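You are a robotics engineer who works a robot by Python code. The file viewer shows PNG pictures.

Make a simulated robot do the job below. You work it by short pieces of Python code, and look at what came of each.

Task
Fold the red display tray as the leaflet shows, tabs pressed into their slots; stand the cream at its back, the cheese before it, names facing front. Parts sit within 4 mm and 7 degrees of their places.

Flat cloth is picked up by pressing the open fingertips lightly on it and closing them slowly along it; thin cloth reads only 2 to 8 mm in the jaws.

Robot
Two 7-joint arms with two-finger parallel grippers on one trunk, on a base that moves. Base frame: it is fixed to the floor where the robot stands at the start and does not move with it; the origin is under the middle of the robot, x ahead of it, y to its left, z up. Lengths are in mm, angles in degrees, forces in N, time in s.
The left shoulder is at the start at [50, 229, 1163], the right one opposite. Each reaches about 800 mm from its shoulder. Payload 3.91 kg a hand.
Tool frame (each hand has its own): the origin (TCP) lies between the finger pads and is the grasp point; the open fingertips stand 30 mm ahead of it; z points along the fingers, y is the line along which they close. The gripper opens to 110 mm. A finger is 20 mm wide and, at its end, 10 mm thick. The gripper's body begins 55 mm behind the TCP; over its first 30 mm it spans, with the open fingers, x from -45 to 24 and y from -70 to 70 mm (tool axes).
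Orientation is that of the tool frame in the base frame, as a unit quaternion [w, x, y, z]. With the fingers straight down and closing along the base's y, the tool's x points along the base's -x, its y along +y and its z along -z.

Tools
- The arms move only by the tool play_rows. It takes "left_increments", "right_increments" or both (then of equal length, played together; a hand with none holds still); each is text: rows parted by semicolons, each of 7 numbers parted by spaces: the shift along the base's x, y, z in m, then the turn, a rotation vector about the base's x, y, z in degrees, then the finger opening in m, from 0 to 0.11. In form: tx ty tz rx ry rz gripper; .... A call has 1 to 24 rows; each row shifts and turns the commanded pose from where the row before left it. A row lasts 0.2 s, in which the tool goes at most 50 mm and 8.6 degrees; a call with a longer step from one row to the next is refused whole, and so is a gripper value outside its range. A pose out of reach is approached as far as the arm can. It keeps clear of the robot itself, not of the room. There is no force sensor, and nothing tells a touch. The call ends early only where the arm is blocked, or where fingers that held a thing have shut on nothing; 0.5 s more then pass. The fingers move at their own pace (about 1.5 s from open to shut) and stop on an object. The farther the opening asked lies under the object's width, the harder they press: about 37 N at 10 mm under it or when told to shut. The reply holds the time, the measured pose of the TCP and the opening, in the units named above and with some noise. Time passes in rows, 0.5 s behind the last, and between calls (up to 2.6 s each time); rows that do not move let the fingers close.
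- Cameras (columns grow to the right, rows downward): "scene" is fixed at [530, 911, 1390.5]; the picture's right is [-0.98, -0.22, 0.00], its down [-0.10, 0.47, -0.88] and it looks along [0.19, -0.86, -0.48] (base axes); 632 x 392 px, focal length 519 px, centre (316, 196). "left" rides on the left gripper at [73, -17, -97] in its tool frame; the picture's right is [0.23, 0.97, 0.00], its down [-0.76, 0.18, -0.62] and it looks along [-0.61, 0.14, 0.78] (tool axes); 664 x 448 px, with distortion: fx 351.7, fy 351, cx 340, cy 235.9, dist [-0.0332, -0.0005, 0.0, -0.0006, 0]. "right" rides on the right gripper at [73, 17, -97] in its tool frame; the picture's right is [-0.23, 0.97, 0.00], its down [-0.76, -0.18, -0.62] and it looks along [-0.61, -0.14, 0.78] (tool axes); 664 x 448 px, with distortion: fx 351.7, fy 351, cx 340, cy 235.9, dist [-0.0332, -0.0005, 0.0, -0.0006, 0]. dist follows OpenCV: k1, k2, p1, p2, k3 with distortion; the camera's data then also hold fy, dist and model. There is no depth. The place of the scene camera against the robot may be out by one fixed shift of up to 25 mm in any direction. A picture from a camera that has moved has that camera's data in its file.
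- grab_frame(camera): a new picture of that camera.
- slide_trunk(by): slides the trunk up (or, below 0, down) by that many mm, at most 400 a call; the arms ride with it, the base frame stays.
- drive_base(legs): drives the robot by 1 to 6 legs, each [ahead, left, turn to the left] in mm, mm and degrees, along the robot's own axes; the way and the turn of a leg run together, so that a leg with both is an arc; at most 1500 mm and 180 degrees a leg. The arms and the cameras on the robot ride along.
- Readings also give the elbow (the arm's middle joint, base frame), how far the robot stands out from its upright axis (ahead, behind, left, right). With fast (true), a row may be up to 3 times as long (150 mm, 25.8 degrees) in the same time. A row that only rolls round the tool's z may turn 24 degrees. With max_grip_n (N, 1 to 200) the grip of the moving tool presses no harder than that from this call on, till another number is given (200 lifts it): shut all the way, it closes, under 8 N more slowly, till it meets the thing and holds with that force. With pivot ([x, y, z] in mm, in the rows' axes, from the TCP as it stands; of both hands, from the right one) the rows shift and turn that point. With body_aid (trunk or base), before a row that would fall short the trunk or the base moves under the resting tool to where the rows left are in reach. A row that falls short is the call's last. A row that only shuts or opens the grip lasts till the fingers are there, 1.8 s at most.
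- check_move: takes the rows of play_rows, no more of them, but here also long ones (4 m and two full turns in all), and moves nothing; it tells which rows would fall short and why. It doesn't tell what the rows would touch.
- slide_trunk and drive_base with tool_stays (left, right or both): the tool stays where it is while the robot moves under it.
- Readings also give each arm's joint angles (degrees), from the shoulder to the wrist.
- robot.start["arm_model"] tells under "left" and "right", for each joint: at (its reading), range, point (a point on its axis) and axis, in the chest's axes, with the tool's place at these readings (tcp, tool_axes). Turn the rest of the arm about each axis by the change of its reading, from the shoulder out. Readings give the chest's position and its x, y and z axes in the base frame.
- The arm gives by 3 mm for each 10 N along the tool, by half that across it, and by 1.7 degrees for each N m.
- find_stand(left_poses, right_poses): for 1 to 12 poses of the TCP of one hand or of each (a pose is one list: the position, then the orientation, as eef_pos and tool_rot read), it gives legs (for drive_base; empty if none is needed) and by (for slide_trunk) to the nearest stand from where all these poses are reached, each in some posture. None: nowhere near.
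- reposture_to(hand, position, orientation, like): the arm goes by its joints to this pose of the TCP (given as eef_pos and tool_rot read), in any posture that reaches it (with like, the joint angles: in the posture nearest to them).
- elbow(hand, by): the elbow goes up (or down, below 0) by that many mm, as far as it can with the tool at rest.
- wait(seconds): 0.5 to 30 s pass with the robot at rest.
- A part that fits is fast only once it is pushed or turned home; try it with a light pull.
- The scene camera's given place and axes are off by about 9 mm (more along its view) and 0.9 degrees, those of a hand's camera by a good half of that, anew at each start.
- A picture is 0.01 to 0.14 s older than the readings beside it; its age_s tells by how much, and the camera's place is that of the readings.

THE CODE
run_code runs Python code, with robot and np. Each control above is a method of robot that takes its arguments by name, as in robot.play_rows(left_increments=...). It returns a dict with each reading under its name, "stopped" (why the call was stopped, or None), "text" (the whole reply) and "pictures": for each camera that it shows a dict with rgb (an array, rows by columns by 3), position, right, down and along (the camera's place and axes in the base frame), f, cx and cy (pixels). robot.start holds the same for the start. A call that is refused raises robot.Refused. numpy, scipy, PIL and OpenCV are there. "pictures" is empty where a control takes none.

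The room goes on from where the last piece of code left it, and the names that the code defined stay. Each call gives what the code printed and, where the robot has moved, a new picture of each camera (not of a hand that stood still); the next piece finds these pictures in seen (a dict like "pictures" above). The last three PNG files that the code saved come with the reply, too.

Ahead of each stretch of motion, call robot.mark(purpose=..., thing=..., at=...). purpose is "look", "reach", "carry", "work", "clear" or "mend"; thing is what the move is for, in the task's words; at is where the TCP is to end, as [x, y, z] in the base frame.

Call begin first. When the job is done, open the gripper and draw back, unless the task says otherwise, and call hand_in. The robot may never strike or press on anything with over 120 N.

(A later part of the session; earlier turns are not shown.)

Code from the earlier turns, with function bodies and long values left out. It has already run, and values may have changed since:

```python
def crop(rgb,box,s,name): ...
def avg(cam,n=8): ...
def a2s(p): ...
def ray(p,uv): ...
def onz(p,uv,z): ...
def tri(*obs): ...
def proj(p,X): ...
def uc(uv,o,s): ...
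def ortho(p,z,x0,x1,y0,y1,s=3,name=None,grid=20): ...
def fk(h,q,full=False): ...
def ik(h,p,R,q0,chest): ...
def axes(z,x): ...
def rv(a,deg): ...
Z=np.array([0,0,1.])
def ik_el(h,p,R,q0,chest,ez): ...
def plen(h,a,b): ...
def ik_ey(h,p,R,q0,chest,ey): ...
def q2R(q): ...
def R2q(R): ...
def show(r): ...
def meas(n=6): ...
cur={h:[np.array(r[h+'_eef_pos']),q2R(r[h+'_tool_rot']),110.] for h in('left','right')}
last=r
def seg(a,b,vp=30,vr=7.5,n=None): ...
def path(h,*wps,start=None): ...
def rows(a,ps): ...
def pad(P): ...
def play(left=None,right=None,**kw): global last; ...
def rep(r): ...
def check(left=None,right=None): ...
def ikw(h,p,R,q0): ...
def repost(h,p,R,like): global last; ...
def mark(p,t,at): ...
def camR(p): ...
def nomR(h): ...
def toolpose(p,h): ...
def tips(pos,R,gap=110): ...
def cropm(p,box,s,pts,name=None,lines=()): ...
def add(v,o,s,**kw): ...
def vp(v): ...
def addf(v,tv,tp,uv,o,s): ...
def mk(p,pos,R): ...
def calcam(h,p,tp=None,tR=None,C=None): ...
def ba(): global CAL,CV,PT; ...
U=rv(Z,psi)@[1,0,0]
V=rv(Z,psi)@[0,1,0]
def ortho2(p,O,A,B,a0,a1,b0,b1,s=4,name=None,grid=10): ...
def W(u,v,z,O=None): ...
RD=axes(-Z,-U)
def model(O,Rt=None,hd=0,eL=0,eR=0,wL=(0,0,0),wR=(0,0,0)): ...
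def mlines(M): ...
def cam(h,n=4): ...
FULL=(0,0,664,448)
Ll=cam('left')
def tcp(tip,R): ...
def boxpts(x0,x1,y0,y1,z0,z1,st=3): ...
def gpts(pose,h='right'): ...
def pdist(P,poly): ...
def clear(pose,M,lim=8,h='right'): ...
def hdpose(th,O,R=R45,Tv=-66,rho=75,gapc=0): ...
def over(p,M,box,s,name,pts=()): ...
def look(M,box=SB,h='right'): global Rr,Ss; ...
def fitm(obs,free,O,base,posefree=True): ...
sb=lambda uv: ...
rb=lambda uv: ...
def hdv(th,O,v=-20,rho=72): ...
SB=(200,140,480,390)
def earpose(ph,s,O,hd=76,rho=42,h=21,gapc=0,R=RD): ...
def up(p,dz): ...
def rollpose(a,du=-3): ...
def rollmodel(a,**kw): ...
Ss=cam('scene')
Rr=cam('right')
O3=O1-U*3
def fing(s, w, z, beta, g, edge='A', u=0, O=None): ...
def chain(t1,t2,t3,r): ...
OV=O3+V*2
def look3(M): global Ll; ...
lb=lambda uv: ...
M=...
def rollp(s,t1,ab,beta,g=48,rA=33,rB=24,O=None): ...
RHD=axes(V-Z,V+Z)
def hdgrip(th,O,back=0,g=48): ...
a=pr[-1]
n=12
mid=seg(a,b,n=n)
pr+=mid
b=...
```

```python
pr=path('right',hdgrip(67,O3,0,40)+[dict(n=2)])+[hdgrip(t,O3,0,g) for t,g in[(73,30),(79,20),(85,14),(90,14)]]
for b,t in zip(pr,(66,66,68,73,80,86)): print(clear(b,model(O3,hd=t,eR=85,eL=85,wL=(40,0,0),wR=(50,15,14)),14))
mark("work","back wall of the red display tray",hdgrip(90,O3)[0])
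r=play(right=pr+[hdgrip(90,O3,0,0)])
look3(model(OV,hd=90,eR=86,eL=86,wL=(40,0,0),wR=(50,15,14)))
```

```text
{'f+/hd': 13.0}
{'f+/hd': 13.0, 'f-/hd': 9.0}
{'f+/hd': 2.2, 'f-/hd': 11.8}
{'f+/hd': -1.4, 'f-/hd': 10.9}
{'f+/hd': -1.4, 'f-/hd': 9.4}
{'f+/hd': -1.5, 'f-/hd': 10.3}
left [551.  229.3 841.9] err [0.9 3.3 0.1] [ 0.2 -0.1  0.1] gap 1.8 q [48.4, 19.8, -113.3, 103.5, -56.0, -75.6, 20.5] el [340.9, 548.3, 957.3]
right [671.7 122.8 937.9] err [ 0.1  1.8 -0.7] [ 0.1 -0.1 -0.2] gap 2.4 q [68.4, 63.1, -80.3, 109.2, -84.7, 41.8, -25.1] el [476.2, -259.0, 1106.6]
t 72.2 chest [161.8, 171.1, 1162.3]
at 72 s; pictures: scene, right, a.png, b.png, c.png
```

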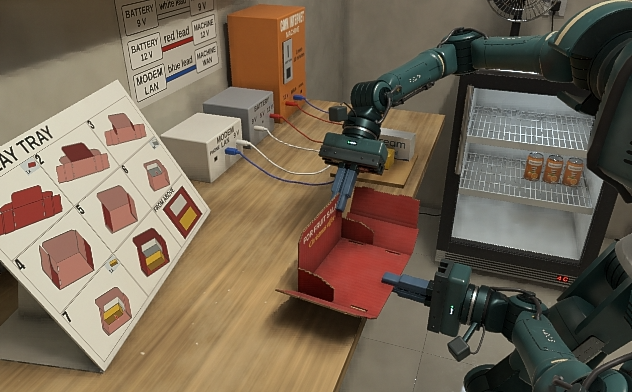

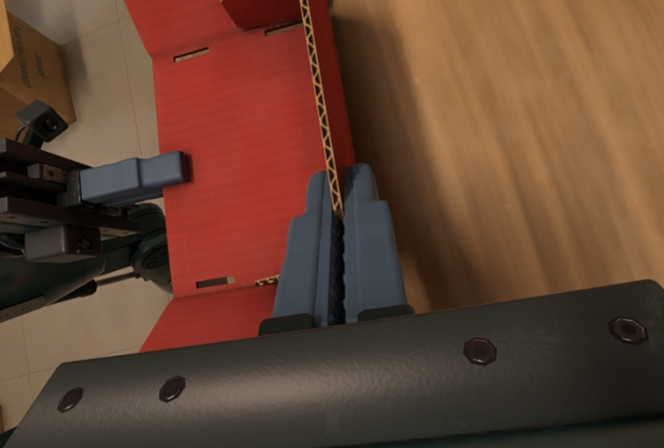

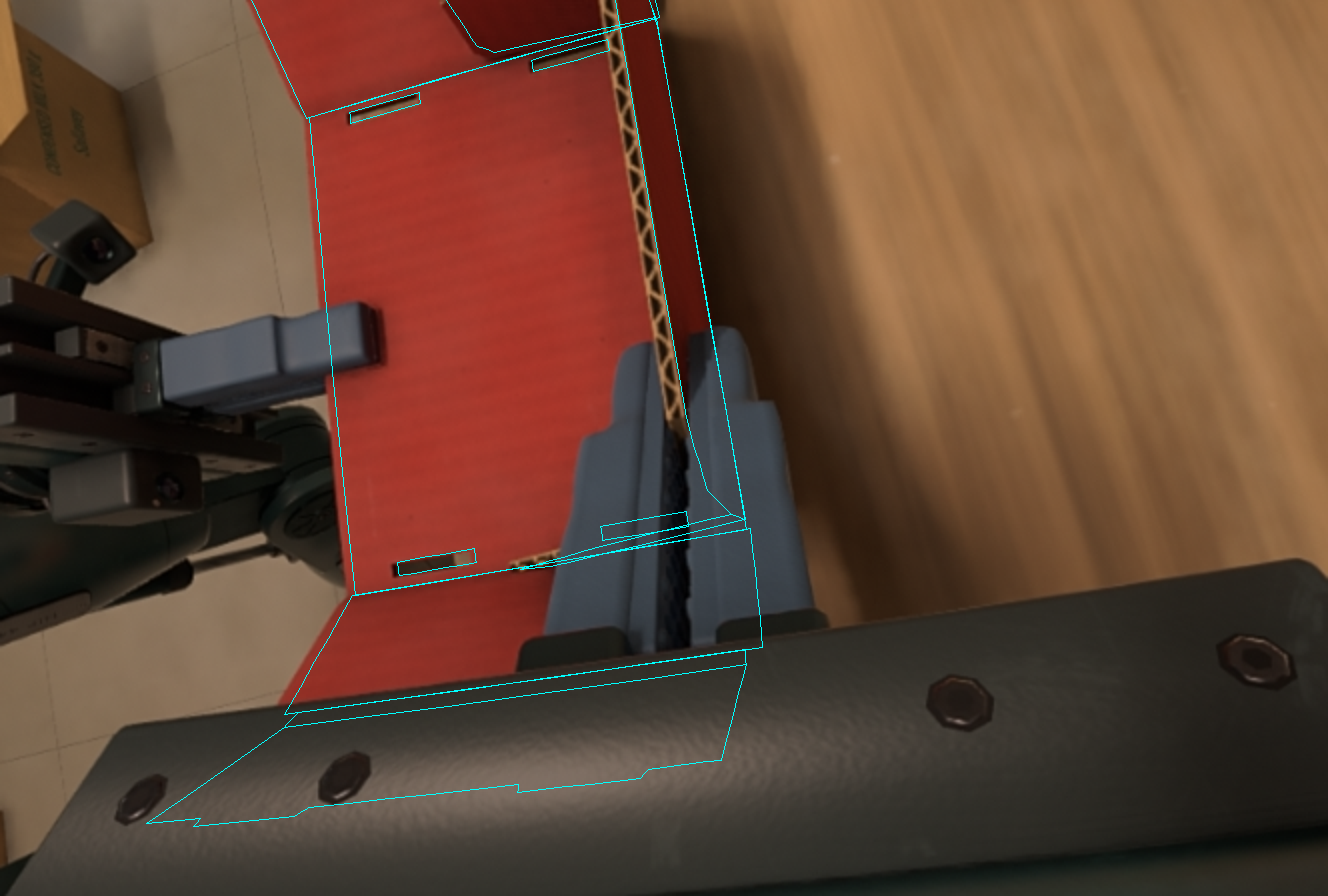

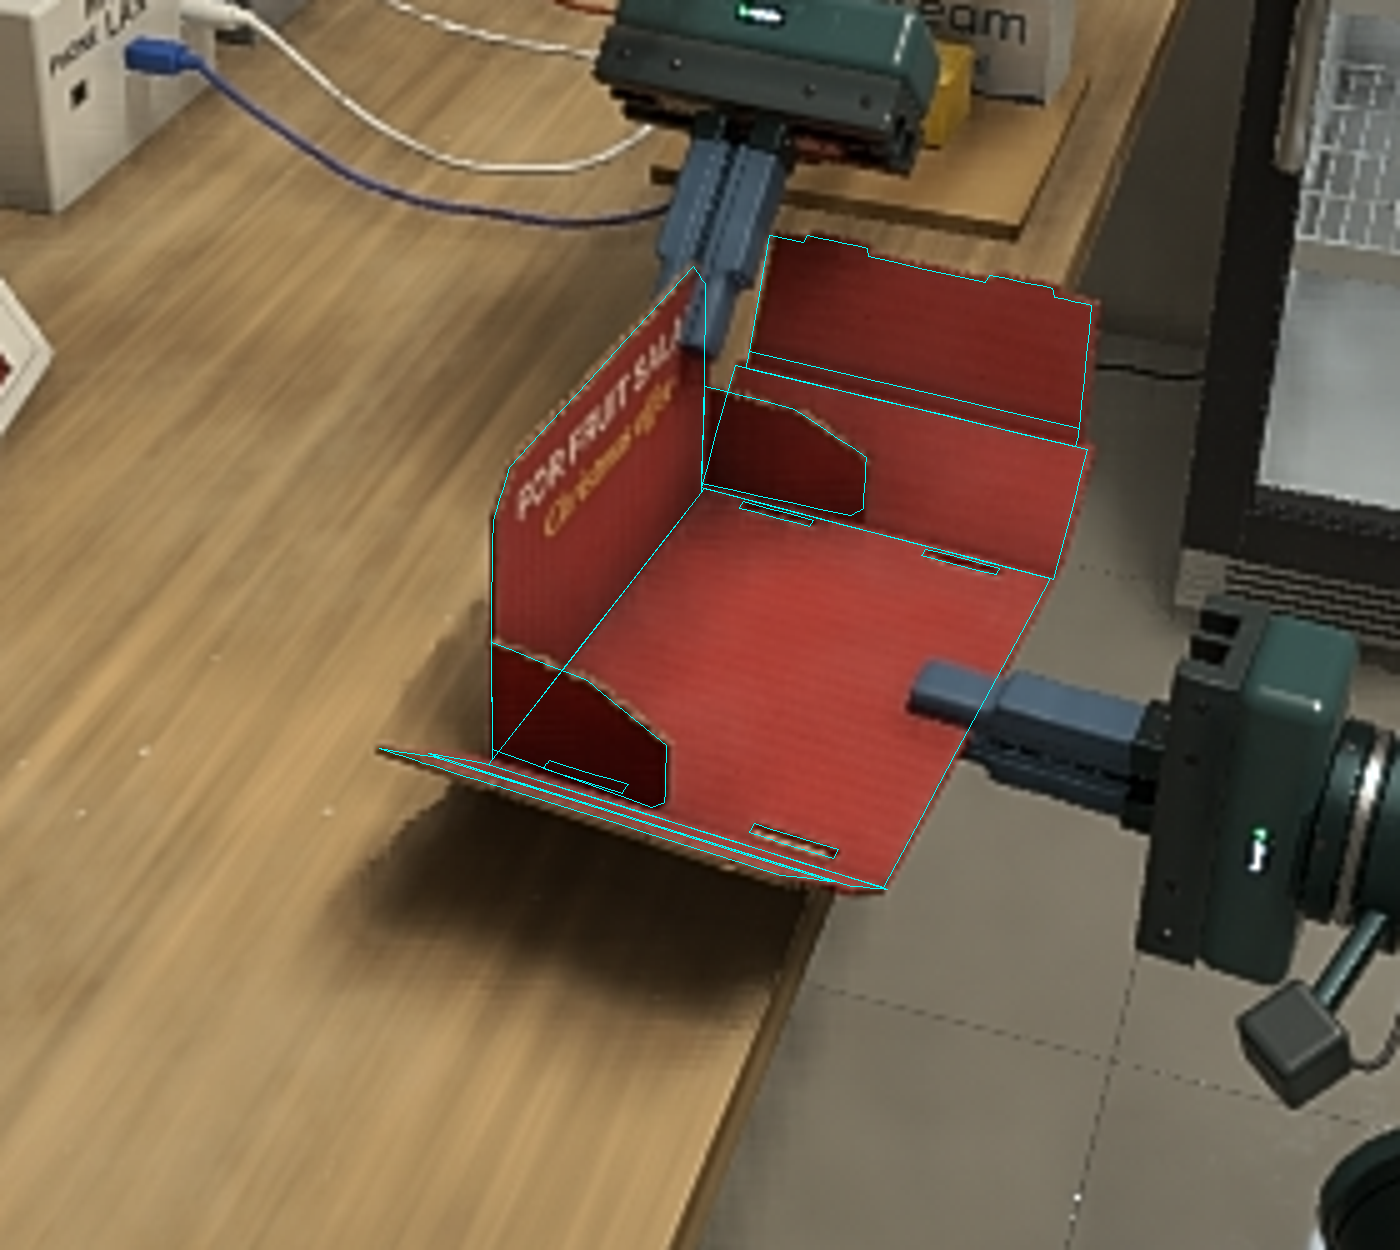

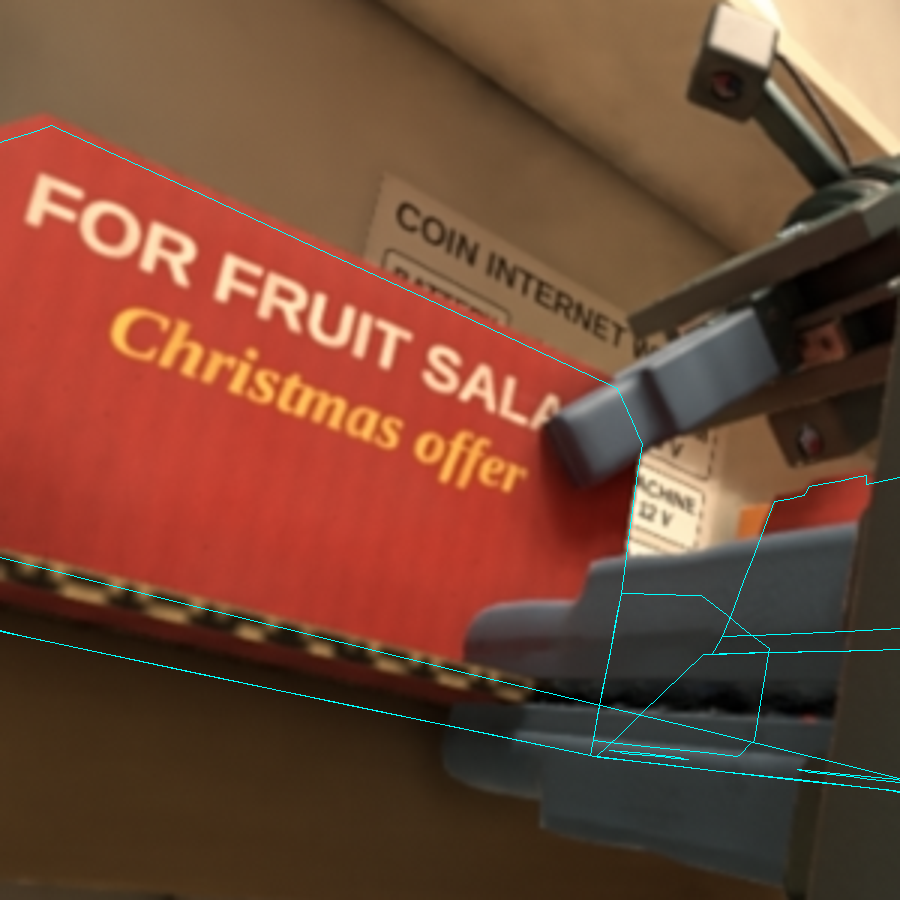

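```python
SL=50
O4=OV+U*SL   # true tray pose after the slide
RDL=axes(-Z,U)
def fing(s,w,z,beta,g,edge='A',u=0,O=None):
    R=rv(U,-s*beta)@(RD if s<0 else RDL);y=(g/2+(10 if edge=='A' else 0))
    return [W(u,s*w,z,O4 if O is None else O)-R@np.array([0,y,30]),R,g]
def sync(h):
    p=(toolpose(avg(h,1),h)[0]+np.array(last[h+'_eef_pos']))/2;print(h,'sync',p-cur[h][0]);cur[h][0]=p
sync('left');sync('right')
l0=cur['left'][0];r0=cur['right'][0]
pl=path('left',(None,None,30,dict(n=2)),(l0-U*8,None,40,dict(n=2)),(l0-U*12+Z*22+V*15,None,40,dict(n=1)))
pr=path('right',(None,None,0,dict(n=2)),(r0+U*SL,None,0,dict(n=3)),(r0+U*SL-Z*.8,None,0,dict(n=1)))
n=17;mid=seg(pl[-1],fing(1,188,58,15,40),n=n)
for k,m in enumerate(mid):
    s_=(k+1)/n;m[0]=m[0]+(Z*35+V*40-U*25)*np.sin(np.pi*s_)
pl+=mid
MM=model(O4,hd=90,eR=86,eL=86,wL=(40,0,0),wR=(50,15,14))
for b in pl[4:]: print((b[0]-O4)@np.stack([U,V,Z],1),clear(b,MM,14,'left'))
check(pl+[fing(1,160,50,20,40),fing(1,90,88,25,40),fing(1,55,50,25,40),fing(1,70,12,0,10)],pr)
```

```text
left sync [ 1.1  3.2 -0.2]
right sync [-0.5  1.6 -0.6]
[-137.1   14.1   22.2] {'f-/table': -12.4, 'body/table': -48.4, 'cam/table': -18.4}
[-133.6   33.8   32. ] {'f-/table': -1.2, 'body/table': -37.5, 'cam/table': -0.5}
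[-130.    53.3   41.6] {'f-/table': 8.1, 'body/table': -25.9}
[-126.1   72.3   50.7] {'body/table': -13.8}
[-121.7   90.6   59.2] {'body/table': -1.4}
[-116.7  108.    66.9] {'body/table': 11.0}
[-111.1  124.2   73.7] {}
[-104.7  139.3   79.3] {}
[-97.5 153.   83.9] {'f-/iL': 13.1}
[-89.4 165.4  87.2] {'f-/iL': 11.2}
[-80.5 176.5  89.4] {}
[-70.8 186.2  90.4] {}
[-60.3 194.7  90.4] {'f+/iL': 9.7}
[-49.1 202.1  89.4] {'f+/iL': 4.9}
[-37.4 208.6  87.6] {'f+/iL': 4.7}
[-25.2 214.4  85.1] {'f+/iL': 6.2}
[-12.7 219.7  82.3] {'f+/iL': 13.8}
[  0.  224.7  79.2] {}
every row is in reach
at 72 s; pictures: scene
```

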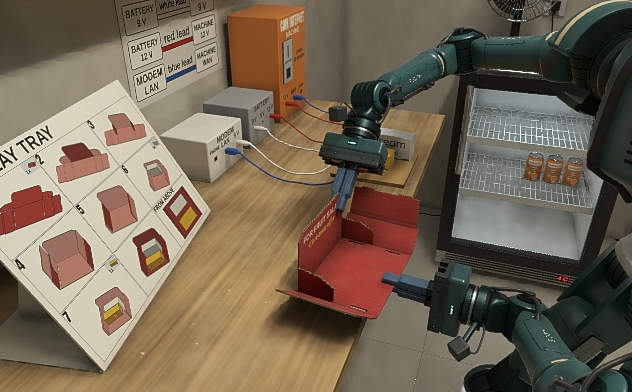

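```python
for k,m in enumerate(mid):
    s_=(k+1)/n;m[0]=m[0]+(Z*8+V*12)*np.sin(np.pi*s_)
mark("reach","left side wall of the red display tray",pl[-1][0])
r=play(pl,pr)
def look3(M,box=None):
    global Ll,Rr,Ss
    Rr=cam('right');Ss=cam('scene');Ll=cam('left')
    over(Rr,M,FULL,2,'a.png');over(Ss,M,SB,5,'b.png');over(Ll,M,FULL,2,'c.png')
look3(MM)
```

```text
left [721.4 419.2 920.6] err [-1.2 -2.9 -0. ] [-0.1  0.1 -0.1] gap 39.7 q [95.3, 7.2, -125.3, 39.2, -43.1, 74.5, -6.2] el [445.6, 505.3, 1180.2]
right [720.4 111.7 937.1] err [ 0.6  0.  -0.1] [-0.1  0.1 -0.2] gap 2.0 q [68.4, 59.0, -77.5, 97.2, -76.9, 45.9, -35.9] el [492.0, -244.2, 1100.7]
t 77.5 chest [161.8, 171.3, 1162.4]
at 78 s; pictures: scene, right, left, a.png, b.png, c.png
```

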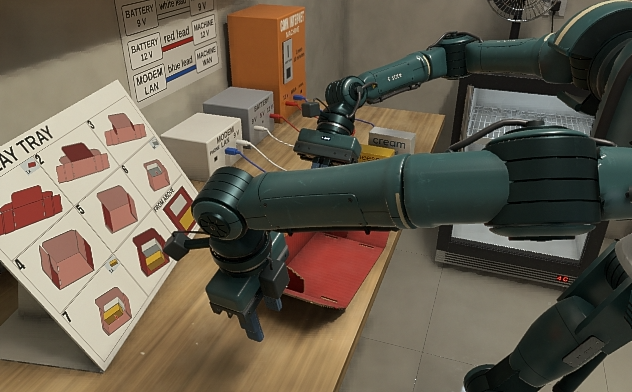

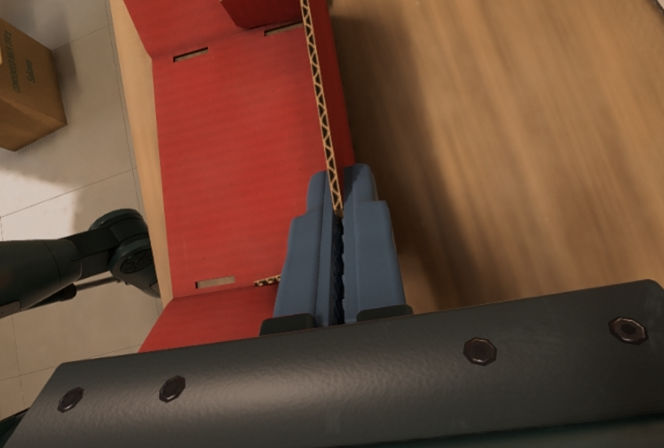

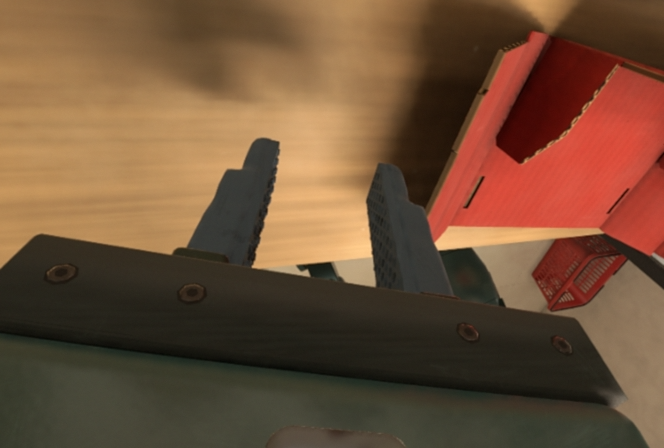

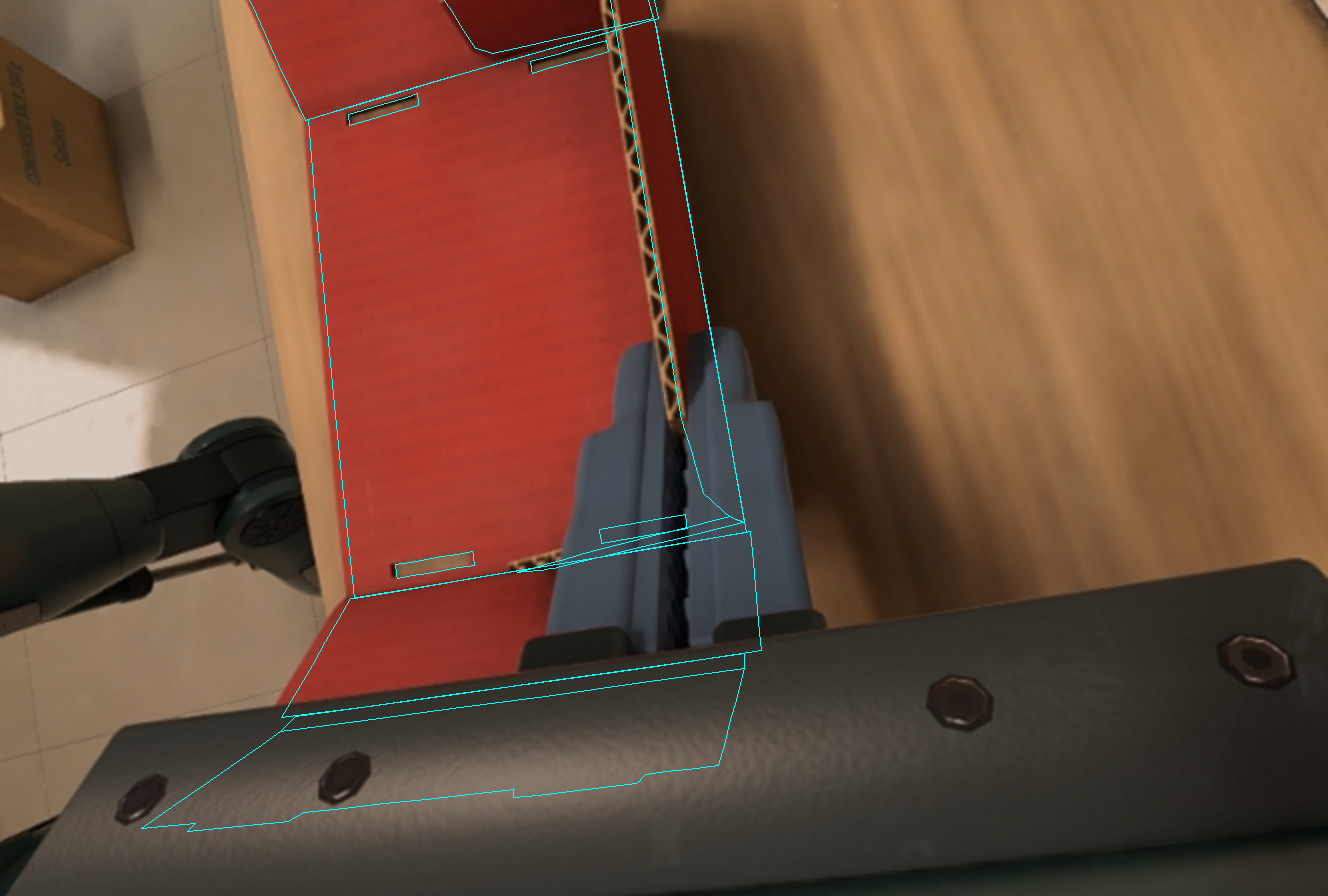

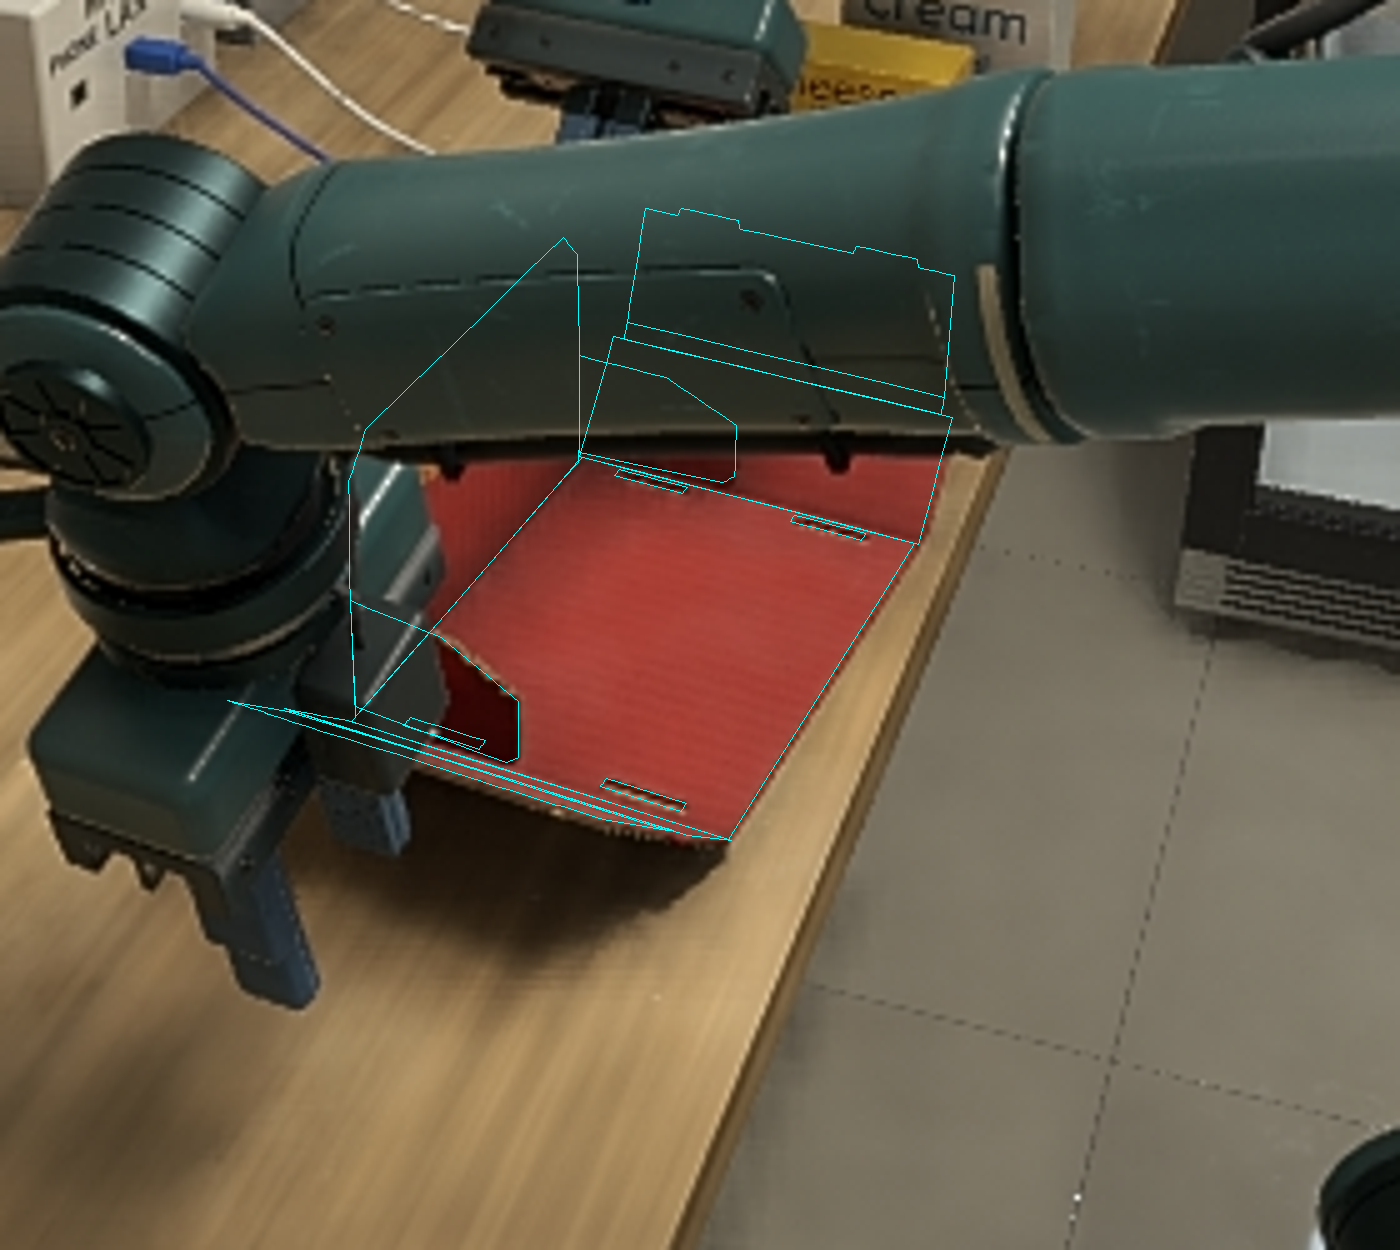

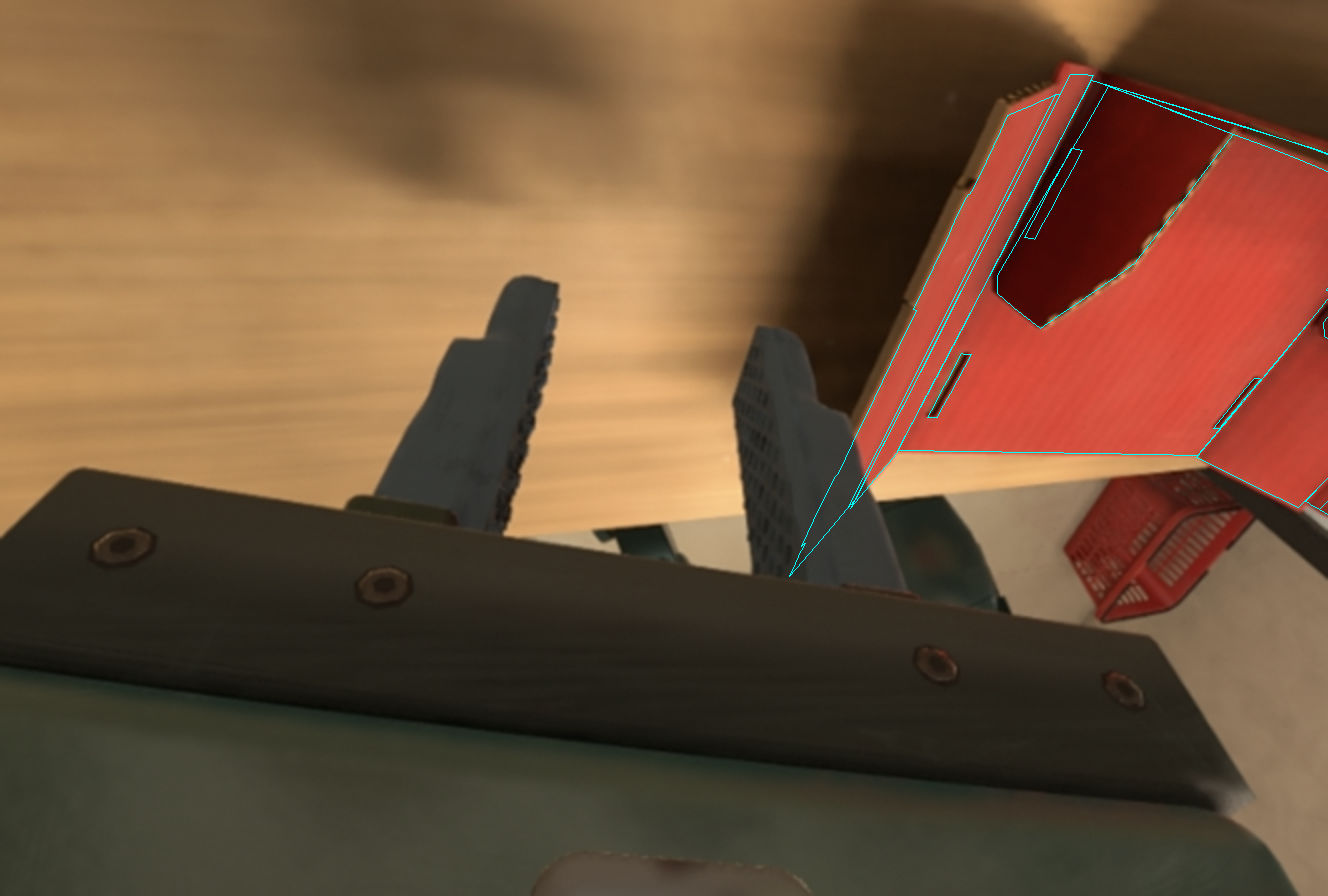

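```python
sync('left')
g=40
pl=[fing(1,166,50,18,g),fing(1,154,59,20,g),fing(1,142,69,21,g)]+[rollp(1,*a,g=g,rA=36,rB=27) for a in [(63,63,22),(71,71,23),(79,81,24),(86,92,25),(91,104,25),(92,118,25),(92,132,25),(92,145,25)]]
mark("work","left side wall of the red display tray",W(0,85,45,O4))
r=play(left=pl)
look3(model(O4,hd=90,eR=86,eL=90,wL=(92,27,26),wR=(50,15,14)))
```

```text
left sync [-0.7 -3.  -0.4]
left [694.3 295.3 931. ] err [0.1 0.1 0. ] [-0.1 -0.  -0.2] gap 39.6 q [96.7, 4.7, -119.5, 52.5, -39.7, 67.4, 5.4] el [448.4, 489.6, 1187.5]
right [719.7 111.  937.6] err [-0.1 -0.7  0.4] [-0.2  0.  -0.1] gap 2.0 q [68.3, 59.1, -77.6, 97.3, -77.1, 45.8, -36.0] el [493.1, -242.6, 1101.9]
t 80.1 chest [161.3, 171.5, 1163.2]
at 80 s; pictures: scene, left, a.png, b.png, c.png
```

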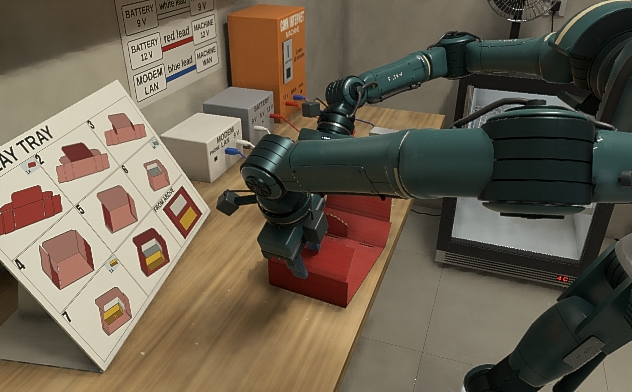

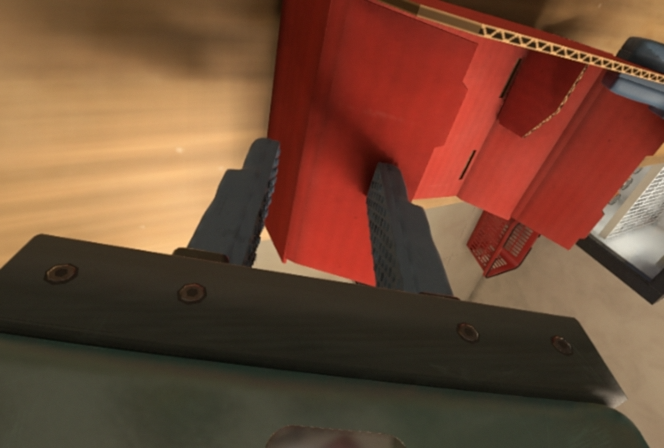

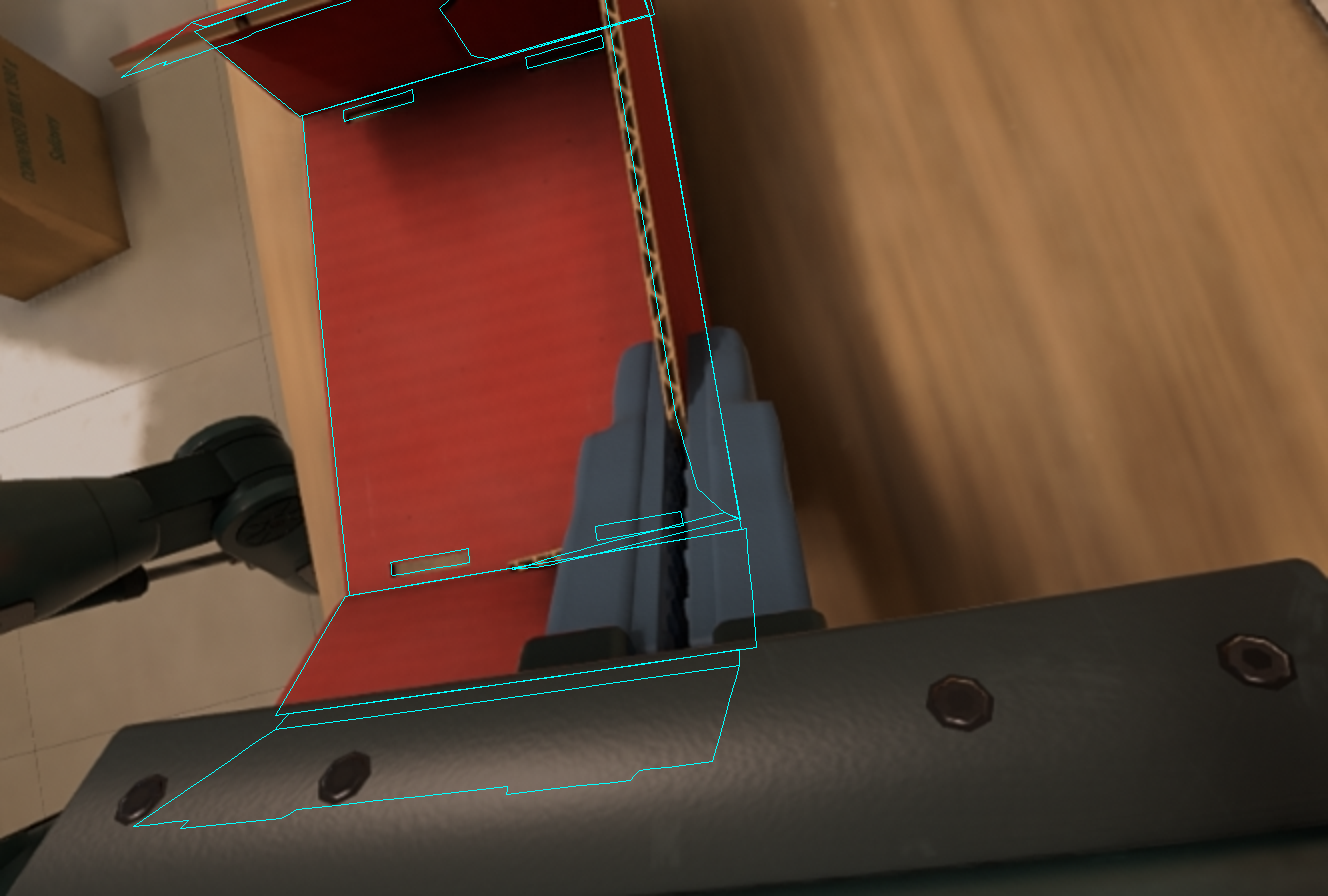

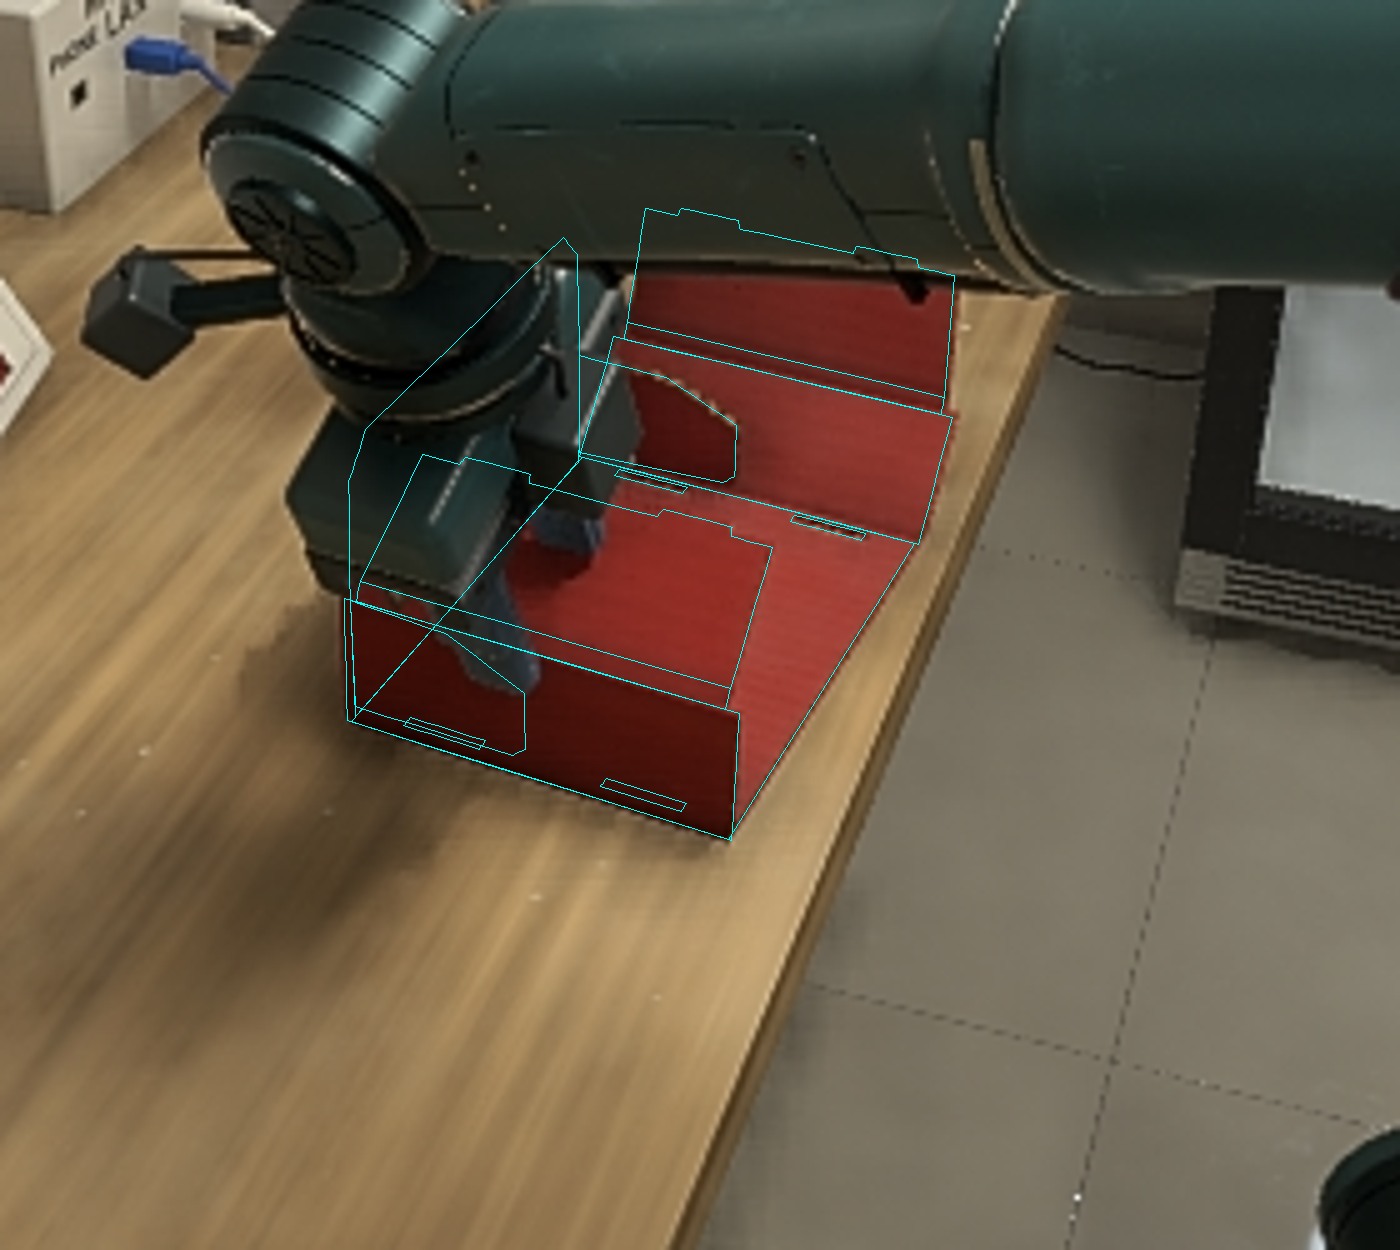

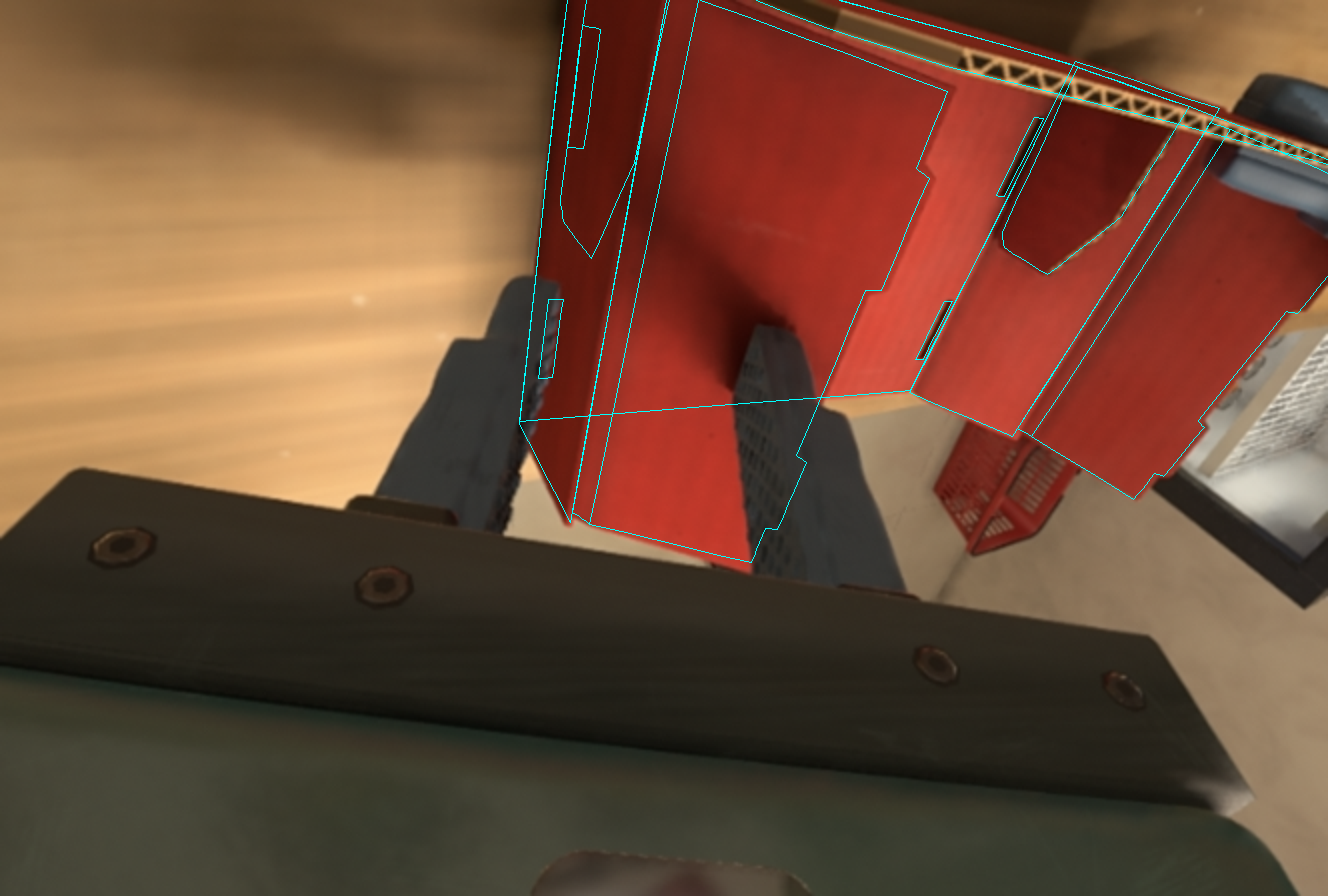

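```python
ROLL2=[(91,158,24,40,27),(90,172,22,40,27),(90,186,19,40,27),(90,200,16,36,28),(90,213,13,33,29),(90,226,10,30,30),(90,238,7,26,32)]
pl=[rollp(1,a,b,c,g=d,rA=36,rB=e) for a,b,c,d,e in ROLL2]
for p,a in zip(pl,ROLL2): print(clear(p,model(O4,hd=90,eR=86,eL=90,wL=(a[0],(a[1]-a[0])/2,(a[1]-a[0])/2),wR=(50,15,14)),8,'left'))
r=play(left=pl)
look3(model(O4,hd=90,eR=86,eL=90,wL=(89,75,75),wR=(50,15,14)))
```

```text
{'f+/iL': 0.1, 'f-/oL': 7.2, 'f-/sL': 7.2}
{'f+/iL': 0.0, 'f-/oL': 5.1, 'f-/sL': 6.4}
{'f+/iL': -0.0, 'f-/oL': 4.8, 'f-/sL': 7.7}
{'f+/iL': -0.1, 'f-/eL': 4.3, 'f-/oL': 1.3, 'f-/sL': 5.2}
{'f+/iL': -0.2, 'f-/eL': 3.1, 'f-/oL': 0.1, 'f-/sL': 4.3}
{'f+/iL': -0.2, 'f-/eL': 3.4, 'f-/oL': 0.4, 'f-/sL': 4.5}
{'f+/iL': -0.3, 'f-/eL': 3.1, 'f-/oL': 0.1, 'f-/sL': 3.5}
left [690.2 281.7 895.7] err [-0.8  0.5  3.2] [-0.3 -0.   0.1] gap 26.2 q [98.5, -3.6, -126.4, 54.9, -52.2, 63.7, 18.8] el [457.7, 448.7, 1193.7]
right [720.8 112.1 937.8] err [1.  0.4 0.6] [-0.1  0.  -0.3] gap 2.0 q [68.4, 59.0, -77.6, 97.4, -77.2, 45.8, -35.7] el [490.9, -241.2, 1102.1]
t 81.9 chest [161.8, 170.0, 1162.3]
at 82 s; pictures: scene, left, a.png, b.png, c.png
```

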